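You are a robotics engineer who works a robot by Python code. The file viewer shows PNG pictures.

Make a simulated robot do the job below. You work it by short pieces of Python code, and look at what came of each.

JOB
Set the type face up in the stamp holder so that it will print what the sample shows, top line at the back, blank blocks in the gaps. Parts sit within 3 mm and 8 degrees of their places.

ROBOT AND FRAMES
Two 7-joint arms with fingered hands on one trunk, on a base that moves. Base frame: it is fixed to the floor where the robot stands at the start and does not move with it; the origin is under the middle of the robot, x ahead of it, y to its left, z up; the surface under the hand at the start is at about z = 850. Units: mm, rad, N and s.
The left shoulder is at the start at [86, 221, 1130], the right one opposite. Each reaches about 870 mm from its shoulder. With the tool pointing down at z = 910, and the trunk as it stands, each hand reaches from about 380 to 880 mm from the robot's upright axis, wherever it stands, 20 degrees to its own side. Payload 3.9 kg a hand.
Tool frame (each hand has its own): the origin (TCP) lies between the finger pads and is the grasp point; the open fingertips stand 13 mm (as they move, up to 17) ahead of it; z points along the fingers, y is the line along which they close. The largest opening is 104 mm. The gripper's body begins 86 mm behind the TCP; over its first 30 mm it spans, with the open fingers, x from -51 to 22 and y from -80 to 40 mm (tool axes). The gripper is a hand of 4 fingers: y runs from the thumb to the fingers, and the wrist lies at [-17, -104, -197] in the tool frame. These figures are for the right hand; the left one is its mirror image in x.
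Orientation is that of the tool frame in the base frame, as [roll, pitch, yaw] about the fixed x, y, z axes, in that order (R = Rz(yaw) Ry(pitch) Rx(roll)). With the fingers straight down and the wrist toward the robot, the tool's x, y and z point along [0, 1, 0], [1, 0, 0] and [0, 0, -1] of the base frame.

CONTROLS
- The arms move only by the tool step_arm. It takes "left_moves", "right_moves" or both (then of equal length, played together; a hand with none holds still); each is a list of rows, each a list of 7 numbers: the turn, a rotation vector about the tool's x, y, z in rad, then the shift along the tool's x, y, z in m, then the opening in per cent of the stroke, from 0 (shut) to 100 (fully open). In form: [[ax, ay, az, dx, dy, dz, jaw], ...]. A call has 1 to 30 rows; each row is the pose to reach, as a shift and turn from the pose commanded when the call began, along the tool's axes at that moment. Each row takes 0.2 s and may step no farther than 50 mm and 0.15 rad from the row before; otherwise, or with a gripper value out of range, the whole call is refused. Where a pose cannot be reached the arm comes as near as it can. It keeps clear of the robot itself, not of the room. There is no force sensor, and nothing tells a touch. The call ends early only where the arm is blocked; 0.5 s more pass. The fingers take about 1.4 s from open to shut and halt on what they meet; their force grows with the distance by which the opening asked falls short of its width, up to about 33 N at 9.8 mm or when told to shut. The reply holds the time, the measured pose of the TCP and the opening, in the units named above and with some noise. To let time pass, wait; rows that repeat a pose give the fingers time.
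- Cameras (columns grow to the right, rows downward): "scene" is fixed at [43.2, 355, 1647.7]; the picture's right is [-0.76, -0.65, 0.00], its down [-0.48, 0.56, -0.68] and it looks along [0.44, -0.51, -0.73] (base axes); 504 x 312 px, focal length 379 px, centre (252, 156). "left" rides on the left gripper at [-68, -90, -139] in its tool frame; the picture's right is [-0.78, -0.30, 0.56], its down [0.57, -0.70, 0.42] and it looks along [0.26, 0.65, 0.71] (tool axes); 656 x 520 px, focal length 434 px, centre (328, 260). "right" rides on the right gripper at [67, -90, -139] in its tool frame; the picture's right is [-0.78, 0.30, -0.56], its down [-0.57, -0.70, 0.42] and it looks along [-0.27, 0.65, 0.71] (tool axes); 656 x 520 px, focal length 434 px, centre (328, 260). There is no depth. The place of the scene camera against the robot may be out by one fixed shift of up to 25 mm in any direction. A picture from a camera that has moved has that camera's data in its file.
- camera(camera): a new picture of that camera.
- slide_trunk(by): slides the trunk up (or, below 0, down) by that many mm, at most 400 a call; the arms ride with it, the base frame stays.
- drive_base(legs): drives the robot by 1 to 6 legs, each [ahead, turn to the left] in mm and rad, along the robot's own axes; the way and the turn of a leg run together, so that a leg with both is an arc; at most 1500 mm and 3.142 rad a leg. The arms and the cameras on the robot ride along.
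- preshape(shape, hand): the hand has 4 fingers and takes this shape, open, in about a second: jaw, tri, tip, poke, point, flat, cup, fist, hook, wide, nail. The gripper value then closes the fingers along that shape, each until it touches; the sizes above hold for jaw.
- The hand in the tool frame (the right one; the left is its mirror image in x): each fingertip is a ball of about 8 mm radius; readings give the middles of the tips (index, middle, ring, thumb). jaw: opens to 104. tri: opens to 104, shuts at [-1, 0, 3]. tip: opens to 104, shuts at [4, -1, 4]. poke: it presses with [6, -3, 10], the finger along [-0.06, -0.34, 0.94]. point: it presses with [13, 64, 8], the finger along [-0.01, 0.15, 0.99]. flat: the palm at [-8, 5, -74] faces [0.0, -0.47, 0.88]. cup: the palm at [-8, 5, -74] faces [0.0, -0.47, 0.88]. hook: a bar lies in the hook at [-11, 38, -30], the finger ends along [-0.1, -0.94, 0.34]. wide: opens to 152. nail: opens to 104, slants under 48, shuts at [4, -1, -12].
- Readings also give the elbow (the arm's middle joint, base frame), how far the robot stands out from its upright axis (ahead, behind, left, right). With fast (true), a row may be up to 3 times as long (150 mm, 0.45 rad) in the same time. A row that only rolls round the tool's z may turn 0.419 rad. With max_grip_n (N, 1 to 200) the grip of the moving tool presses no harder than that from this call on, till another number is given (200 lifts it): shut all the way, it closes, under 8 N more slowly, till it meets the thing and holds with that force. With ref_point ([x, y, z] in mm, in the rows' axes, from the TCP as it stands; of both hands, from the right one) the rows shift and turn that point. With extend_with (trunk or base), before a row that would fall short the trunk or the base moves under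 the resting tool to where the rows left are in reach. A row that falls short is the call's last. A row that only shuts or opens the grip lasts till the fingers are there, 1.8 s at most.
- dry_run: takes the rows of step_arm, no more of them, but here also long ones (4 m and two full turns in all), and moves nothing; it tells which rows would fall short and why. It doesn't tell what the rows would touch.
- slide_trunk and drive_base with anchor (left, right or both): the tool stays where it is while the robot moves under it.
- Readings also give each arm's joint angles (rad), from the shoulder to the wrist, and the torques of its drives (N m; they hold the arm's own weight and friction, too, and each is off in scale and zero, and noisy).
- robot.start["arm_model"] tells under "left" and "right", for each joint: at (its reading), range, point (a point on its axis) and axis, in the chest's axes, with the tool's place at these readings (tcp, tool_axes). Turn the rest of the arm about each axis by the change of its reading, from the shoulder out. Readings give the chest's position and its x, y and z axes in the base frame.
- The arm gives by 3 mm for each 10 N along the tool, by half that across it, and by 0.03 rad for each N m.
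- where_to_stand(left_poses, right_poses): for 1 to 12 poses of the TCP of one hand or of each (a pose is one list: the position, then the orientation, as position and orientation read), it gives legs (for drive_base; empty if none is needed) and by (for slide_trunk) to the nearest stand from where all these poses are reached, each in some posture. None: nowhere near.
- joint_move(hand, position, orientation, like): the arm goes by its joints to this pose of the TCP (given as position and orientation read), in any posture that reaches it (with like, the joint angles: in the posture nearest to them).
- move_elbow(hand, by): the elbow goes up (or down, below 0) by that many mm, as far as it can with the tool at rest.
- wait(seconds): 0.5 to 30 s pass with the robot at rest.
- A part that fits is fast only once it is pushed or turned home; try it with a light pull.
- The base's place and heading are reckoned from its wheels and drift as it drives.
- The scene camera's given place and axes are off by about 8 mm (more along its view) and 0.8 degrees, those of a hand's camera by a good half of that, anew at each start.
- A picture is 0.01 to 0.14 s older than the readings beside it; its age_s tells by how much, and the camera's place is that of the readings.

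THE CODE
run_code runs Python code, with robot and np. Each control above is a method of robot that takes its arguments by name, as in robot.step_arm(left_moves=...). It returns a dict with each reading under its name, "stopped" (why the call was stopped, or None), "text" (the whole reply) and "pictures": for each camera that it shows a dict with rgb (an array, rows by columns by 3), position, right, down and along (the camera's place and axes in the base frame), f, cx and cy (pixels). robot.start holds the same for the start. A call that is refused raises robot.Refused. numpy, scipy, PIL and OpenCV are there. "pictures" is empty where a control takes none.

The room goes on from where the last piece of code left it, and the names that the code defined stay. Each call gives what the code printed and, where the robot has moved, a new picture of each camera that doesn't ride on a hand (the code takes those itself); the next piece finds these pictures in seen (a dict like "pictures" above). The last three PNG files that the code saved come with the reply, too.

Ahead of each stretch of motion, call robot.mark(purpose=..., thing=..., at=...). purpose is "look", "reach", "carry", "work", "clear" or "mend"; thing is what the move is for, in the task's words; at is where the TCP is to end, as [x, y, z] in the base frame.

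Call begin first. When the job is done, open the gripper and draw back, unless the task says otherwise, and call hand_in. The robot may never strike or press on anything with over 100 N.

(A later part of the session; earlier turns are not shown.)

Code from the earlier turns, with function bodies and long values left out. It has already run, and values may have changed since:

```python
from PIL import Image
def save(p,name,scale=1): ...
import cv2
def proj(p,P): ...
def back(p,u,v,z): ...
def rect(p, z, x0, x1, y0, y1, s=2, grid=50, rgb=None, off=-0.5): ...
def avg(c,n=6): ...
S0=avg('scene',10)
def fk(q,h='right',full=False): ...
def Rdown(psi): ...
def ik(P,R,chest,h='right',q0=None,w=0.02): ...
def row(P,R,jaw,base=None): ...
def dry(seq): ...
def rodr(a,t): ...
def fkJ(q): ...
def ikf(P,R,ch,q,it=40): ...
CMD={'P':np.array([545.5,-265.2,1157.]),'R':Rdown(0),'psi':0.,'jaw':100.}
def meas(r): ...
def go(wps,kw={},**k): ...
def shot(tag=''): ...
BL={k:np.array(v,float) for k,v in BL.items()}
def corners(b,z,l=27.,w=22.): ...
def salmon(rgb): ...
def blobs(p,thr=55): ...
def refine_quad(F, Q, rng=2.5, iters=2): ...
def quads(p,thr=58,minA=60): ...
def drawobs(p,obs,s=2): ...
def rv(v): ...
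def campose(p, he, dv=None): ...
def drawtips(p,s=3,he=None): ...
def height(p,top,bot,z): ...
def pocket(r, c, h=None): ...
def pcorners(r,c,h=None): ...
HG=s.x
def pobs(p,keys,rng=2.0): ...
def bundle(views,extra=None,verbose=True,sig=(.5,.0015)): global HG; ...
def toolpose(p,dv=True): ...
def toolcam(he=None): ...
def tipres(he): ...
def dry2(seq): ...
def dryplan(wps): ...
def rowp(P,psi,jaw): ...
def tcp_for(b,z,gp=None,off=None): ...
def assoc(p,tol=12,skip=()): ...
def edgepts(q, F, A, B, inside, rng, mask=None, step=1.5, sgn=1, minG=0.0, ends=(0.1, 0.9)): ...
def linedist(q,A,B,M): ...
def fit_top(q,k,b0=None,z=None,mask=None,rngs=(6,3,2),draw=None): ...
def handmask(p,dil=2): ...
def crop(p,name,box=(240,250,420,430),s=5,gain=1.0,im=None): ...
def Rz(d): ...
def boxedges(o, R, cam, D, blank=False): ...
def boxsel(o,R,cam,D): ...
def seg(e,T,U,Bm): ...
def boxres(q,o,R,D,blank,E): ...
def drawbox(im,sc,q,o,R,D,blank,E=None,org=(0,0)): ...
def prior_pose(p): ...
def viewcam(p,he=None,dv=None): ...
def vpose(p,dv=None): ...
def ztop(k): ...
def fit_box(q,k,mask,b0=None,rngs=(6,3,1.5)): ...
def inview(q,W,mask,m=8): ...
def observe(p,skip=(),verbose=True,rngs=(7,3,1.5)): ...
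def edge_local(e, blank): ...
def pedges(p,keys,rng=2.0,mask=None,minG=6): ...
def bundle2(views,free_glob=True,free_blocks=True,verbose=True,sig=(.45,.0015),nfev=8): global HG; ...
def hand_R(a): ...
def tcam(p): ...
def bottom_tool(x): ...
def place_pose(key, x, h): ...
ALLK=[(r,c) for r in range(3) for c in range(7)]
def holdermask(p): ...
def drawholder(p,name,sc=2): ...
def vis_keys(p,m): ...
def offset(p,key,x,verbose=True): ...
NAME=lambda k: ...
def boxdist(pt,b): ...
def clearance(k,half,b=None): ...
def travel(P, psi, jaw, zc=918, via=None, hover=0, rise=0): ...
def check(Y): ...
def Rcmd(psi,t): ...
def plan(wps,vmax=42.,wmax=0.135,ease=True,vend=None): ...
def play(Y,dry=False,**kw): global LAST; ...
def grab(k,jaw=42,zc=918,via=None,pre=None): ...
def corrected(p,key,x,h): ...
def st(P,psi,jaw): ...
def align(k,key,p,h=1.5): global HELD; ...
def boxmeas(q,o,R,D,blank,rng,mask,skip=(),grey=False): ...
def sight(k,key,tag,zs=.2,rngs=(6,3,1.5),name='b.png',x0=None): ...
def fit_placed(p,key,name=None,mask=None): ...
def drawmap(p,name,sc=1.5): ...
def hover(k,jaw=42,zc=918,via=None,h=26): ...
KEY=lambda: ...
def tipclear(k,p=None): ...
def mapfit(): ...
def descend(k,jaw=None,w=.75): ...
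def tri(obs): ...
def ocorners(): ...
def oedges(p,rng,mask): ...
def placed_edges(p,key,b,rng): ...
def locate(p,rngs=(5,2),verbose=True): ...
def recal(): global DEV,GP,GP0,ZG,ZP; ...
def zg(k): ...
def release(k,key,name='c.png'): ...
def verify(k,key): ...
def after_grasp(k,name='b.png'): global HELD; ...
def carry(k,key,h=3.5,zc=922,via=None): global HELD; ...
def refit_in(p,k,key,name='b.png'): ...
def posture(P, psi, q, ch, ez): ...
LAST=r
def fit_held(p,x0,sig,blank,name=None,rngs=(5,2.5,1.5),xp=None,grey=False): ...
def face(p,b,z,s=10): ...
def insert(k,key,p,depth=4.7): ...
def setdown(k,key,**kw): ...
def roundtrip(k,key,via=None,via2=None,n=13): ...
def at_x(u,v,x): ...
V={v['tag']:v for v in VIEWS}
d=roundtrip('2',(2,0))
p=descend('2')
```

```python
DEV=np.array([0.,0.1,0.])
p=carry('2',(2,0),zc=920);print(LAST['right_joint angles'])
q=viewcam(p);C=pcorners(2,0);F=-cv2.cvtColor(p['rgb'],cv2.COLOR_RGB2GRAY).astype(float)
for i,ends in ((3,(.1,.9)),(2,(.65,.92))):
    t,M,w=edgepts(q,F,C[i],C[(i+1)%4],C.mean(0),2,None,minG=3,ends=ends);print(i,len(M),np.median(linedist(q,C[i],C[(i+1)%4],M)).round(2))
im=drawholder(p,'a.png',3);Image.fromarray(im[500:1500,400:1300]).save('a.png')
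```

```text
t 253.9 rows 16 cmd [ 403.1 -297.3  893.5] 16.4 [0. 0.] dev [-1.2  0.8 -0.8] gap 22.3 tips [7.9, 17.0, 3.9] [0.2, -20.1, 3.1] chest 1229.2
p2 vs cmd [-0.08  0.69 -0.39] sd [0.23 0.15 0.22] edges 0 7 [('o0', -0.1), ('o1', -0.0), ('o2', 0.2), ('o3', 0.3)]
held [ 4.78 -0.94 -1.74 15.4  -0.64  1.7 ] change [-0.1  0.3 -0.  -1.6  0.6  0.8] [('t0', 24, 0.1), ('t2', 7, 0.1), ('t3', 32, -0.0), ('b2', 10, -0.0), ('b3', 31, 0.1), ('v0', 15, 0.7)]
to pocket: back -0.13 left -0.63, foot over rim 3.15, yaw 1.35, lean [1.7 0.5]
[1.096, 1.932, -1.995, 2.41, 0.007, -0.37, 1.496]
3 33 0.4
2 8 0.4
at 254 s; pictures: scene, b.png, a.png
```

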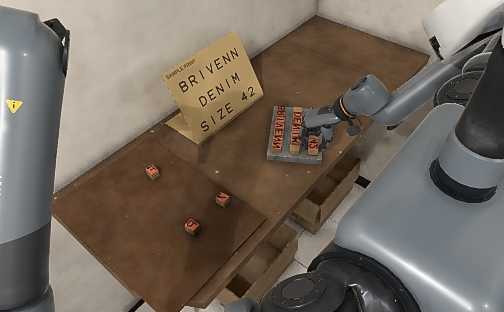

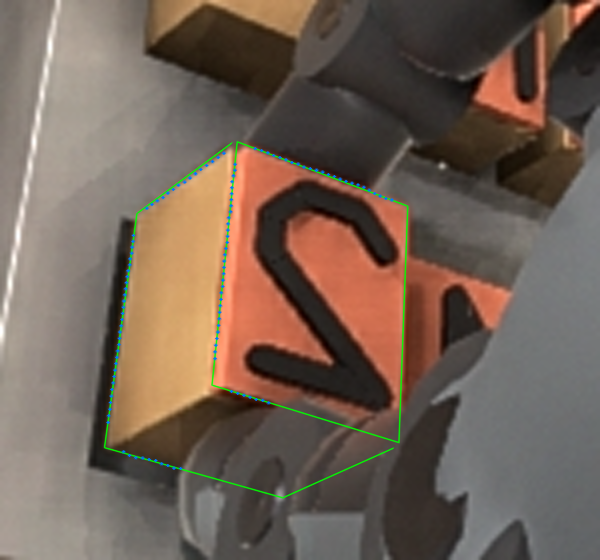

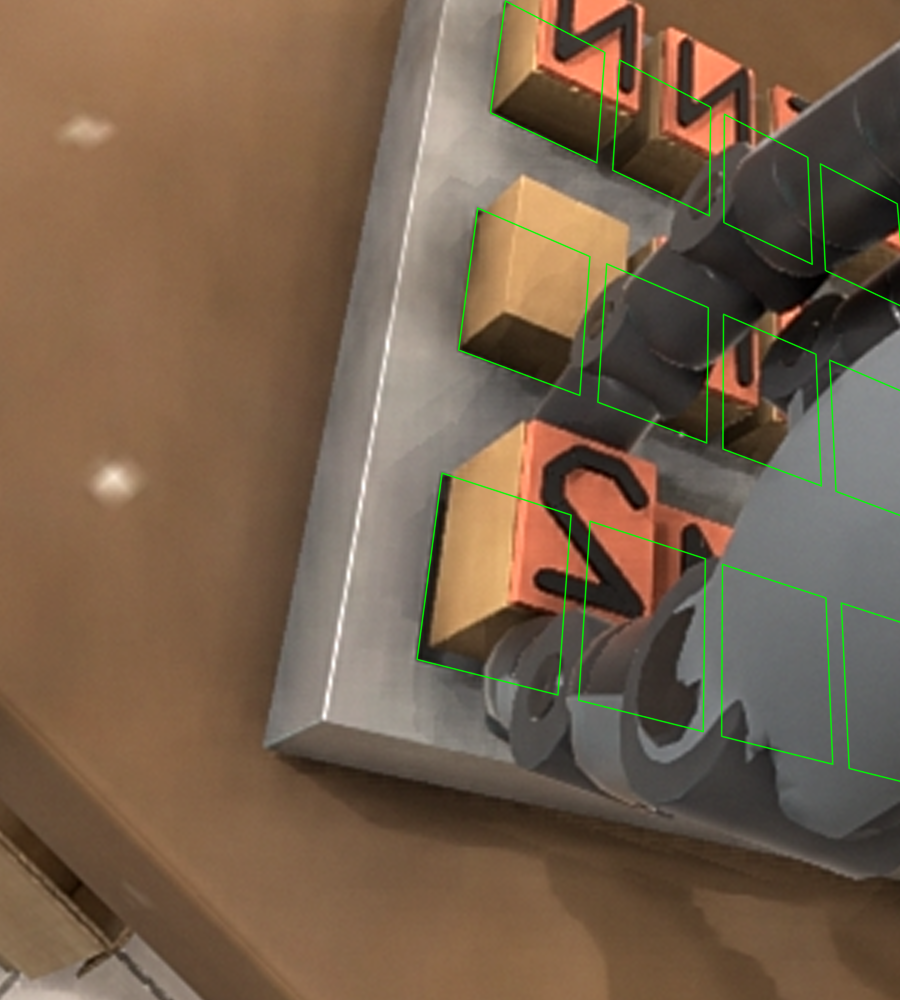

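```python
p=insert('2',(2,0),p);crop(p,'a.png',gain=1.3,s=4)
if p['ok']: ok=release('2',(2,0))
else: refit_in(p,'2',(2,0))
```

```text
t 254.8 rows 3 cmd [ 403.4 -297.1  885.3] 17.7 [0. 0.] dev [-0.1 -0.   0.6] gap 22.3 tips [7.9, 17.0, 3.9] [0.2, -20.1, 3.1] chest 1229.2
i2 vs cmd [ 0.31 -0.23 -0.06] sd [0.26 0.15 0.28] edges 0 7 [('o0', -0.1), ('o2', 0.2), ('o3', 0.3)]
to pocket: back -0.21 left 0.37, foot over rim -4.79, yaw 0.32, lean [1.7 0.5]
edge shifts in hand (px) [0.2, -0.0, 0.7] torque change [ 0.2 -0.3 -0.  -0.1]
IN
t 256.7 rows 4 cmd [ 402.9 -297.4  909.3] 17.7 [0. 0.] dev [-2.4  0.3 -0.7] gap 29.0 tips [9.8, 21.8, 3.3] [0.2, -23.6, 2.4] chest 1229.2
r2 vs cmd [-0.43 -0.03 -0.  ] sd [0.22 0.16 0.23] edges 0 8 [('o0', -0.0), ('o1', -0.0), ('o2', 0.3), ('o3', 0.5)]
2 face over rim 14.9 off [0.3 0.4] yaw -0.1 [22, 14, 30]
SEATED
at 257 s; pictures: scene, a.png, c.png
```

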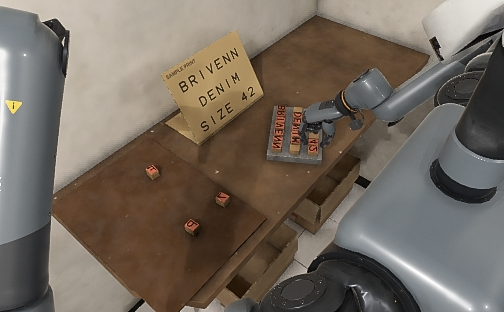

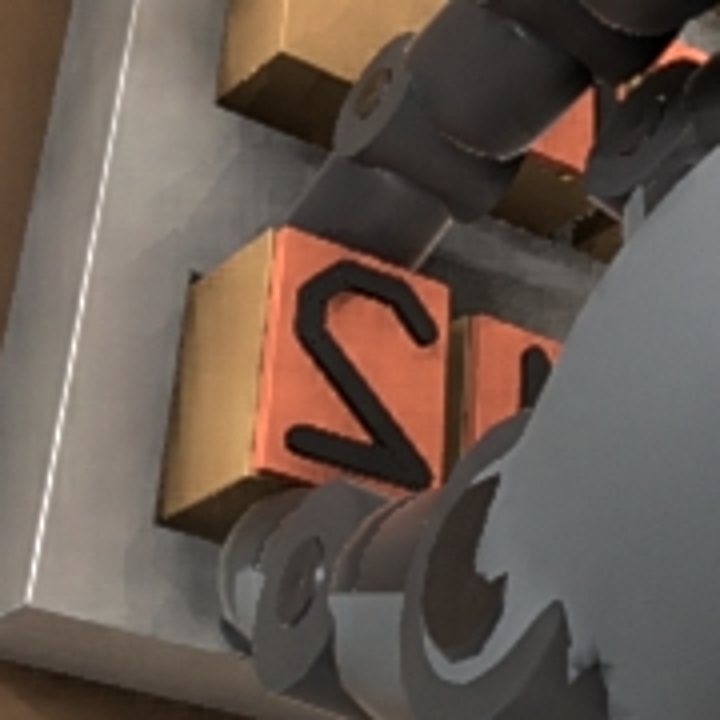

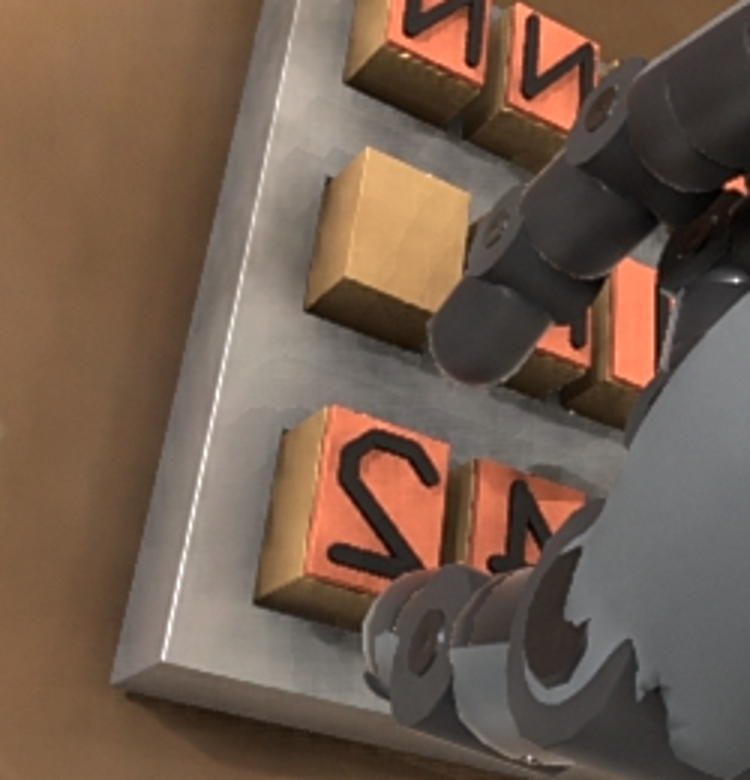

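```python
mo=handmask(V['start'],3);best=[]
W=np.vstack([corners(pocket(*k),HG[3]+14) for k in ALLK])
for x in (430,460,490):
  for y in (-440,-470,-500):
    for z in (1010,1050):
      for psi in (25,35,45):
        t=toolcam();R=Rdown(psi);P=np.array([x,y,z],float)
        q=dict(f=t['f'],cx=328,cy=260,position=P+R@t['position'],right=R@t['right'],down=R@t['down'],along=R@t['along'])
        best.append((-round(inview(q,W,mo),2),round(np.linalg.norm(P-CMD['P'])+psi),x,y,z,psi))
best.sort();print(best[:5])
_,_,x,y,z,psi=best[0];P=np.array([x,y,z],float)
Y=plan([(CMD['P']+[6,-8,30],CMD['psi']+3,45),(P,psi,100)]);check(Y)
robot.mark(purpose='clear',thing='stamp holder',at=[float(v) for v in P])
play(Y);p=shot('end');save(p,'a.png',2)
q=viewcam(p);s=4
U,Vv=np.meshgrid(85-(np.arange(170*s)+.5)/s,115-(np.arange(230*s)+.5)/s,indexing='ij')
Wg=np.stack([U,Vv,np.zeros_like(U)],-1)@Rz(HG[2]).T+np.r_[HG[:2],HG[3]+14];uv=(proj(q,Wg)-.5).astype(np.float32)
top=cv2.remap(p['rgb'],uv[...,0],uv[...,1],cv2.INTER_CUBIC)
for k in ALLK:
    c=np.array([(115-(3-k[1])*HG[4])*s,(85-(1-k[0])*HG[5])*s]);d=np.array([11*s,13.5*s]);cv2.rectangle(top,tuple((c-d).round().astype(int).tolist()),tuple((c+d).round().astype(int).tolist()),(0,255,0),1)
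Image.fromarray(np.ascontiguousarray(top[:,::-1])).save('b.png')
S2=robot.camera(camera='scene')['pictures']['scene']
Image.fromarray(np.hstack([S0['rgb'][20:260,110:340],S2['rgb'][20:260,110:340]])).resize((1380,720),Image.BICUBIC).save('c.png')
```

```text
[(np.float64(-1.0), 222, 430, -440, 1010, 45), (np.float64(-1.0), 237, 430, -440, 1050, 35), (np.float64(-1.0), 247, 430, -440, 1050, 45), (np.float64(-1.0), 253, 460, -440, 1050, 45), (np.float64(-1.0), 269, 430, -470, 1050, 45)]
t 259.8 rows 8 cmd [ 430. -440. 1010.] 45.0 [0. 0.] dev [-0.1 -0.1  1.6] gap 97.2 tips [12.3, 57.8, 3.0] [0.5, -59.6, 1.4] chest 1229.4
at 261 s; pictures: scene, a.png, b.png, c.png
```

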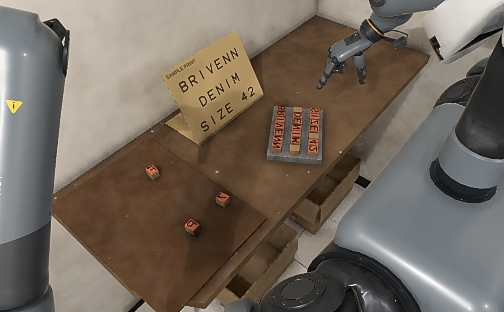

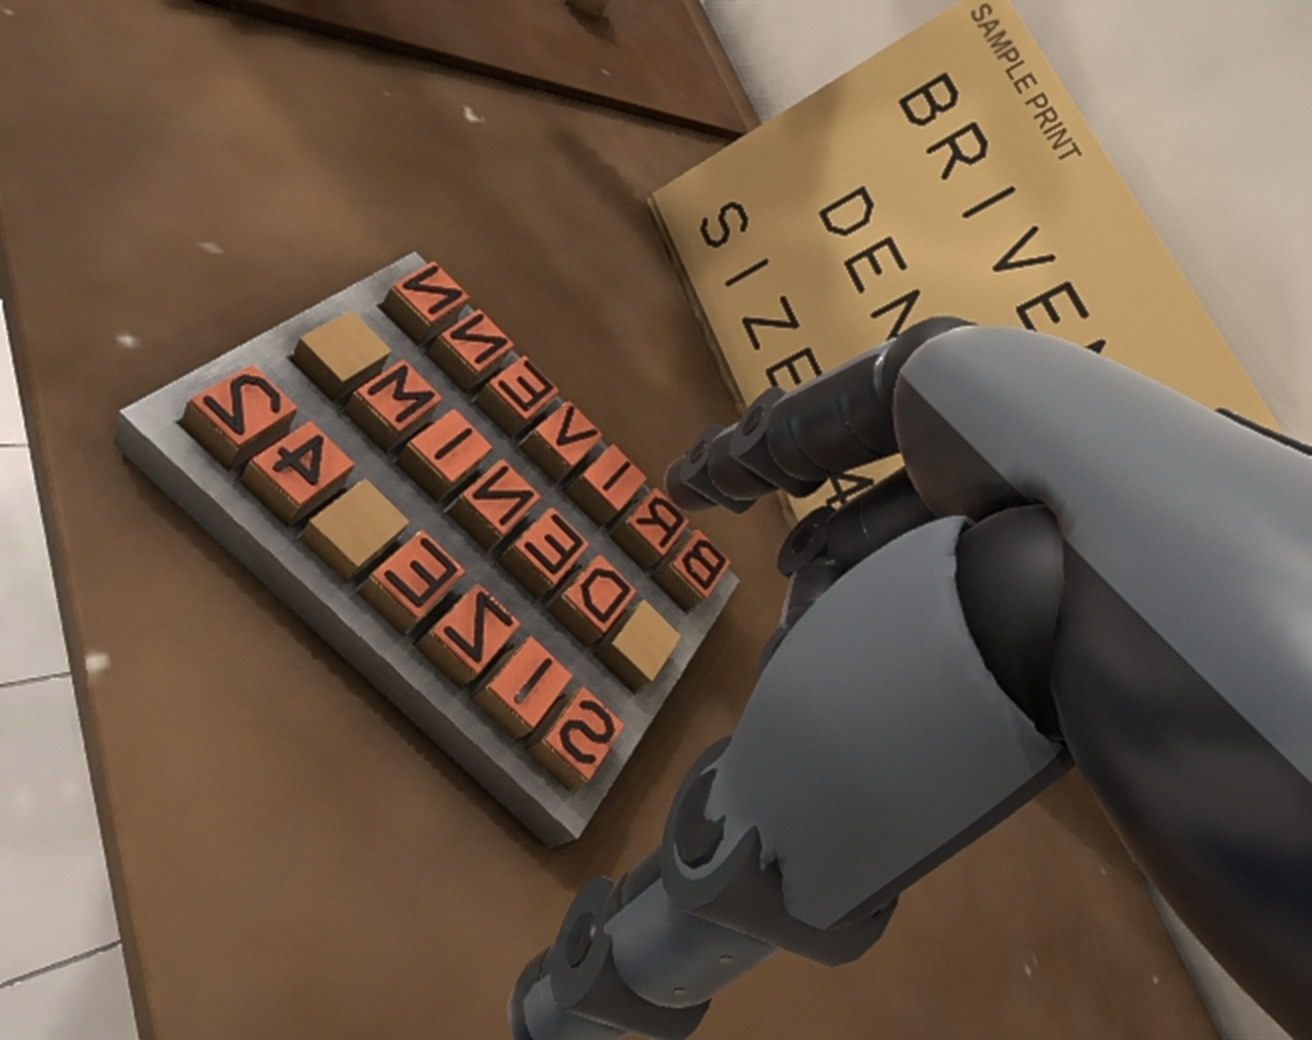

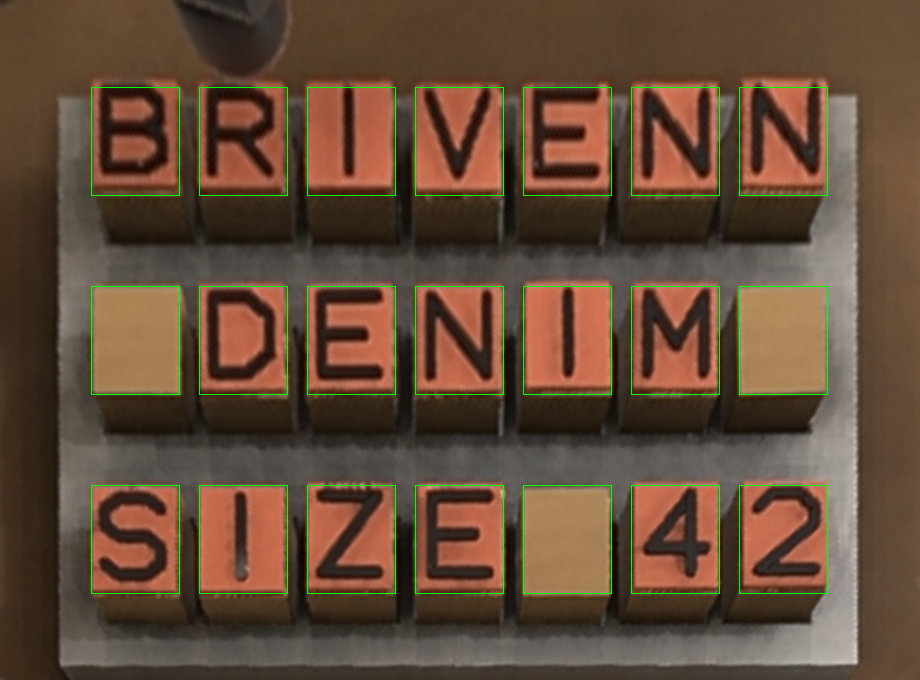

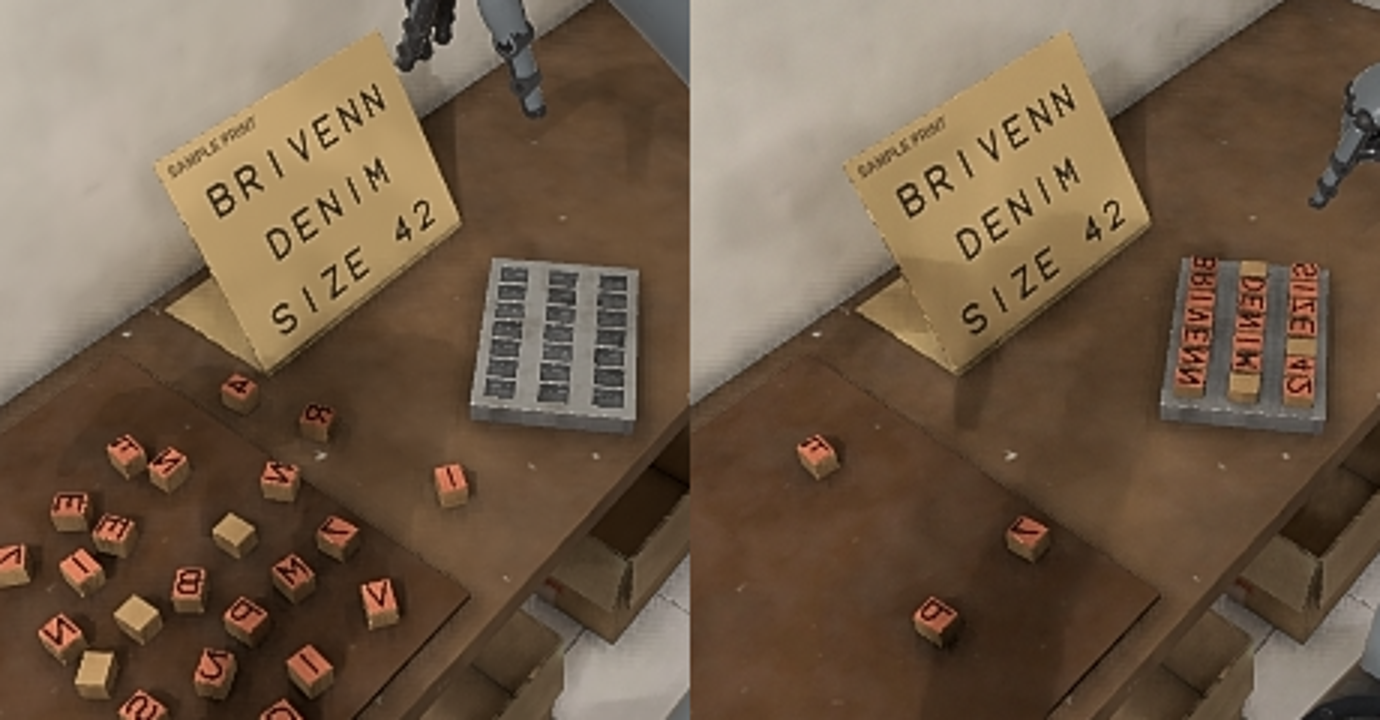

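Request:
hand_in()

```text
Handed in.
```

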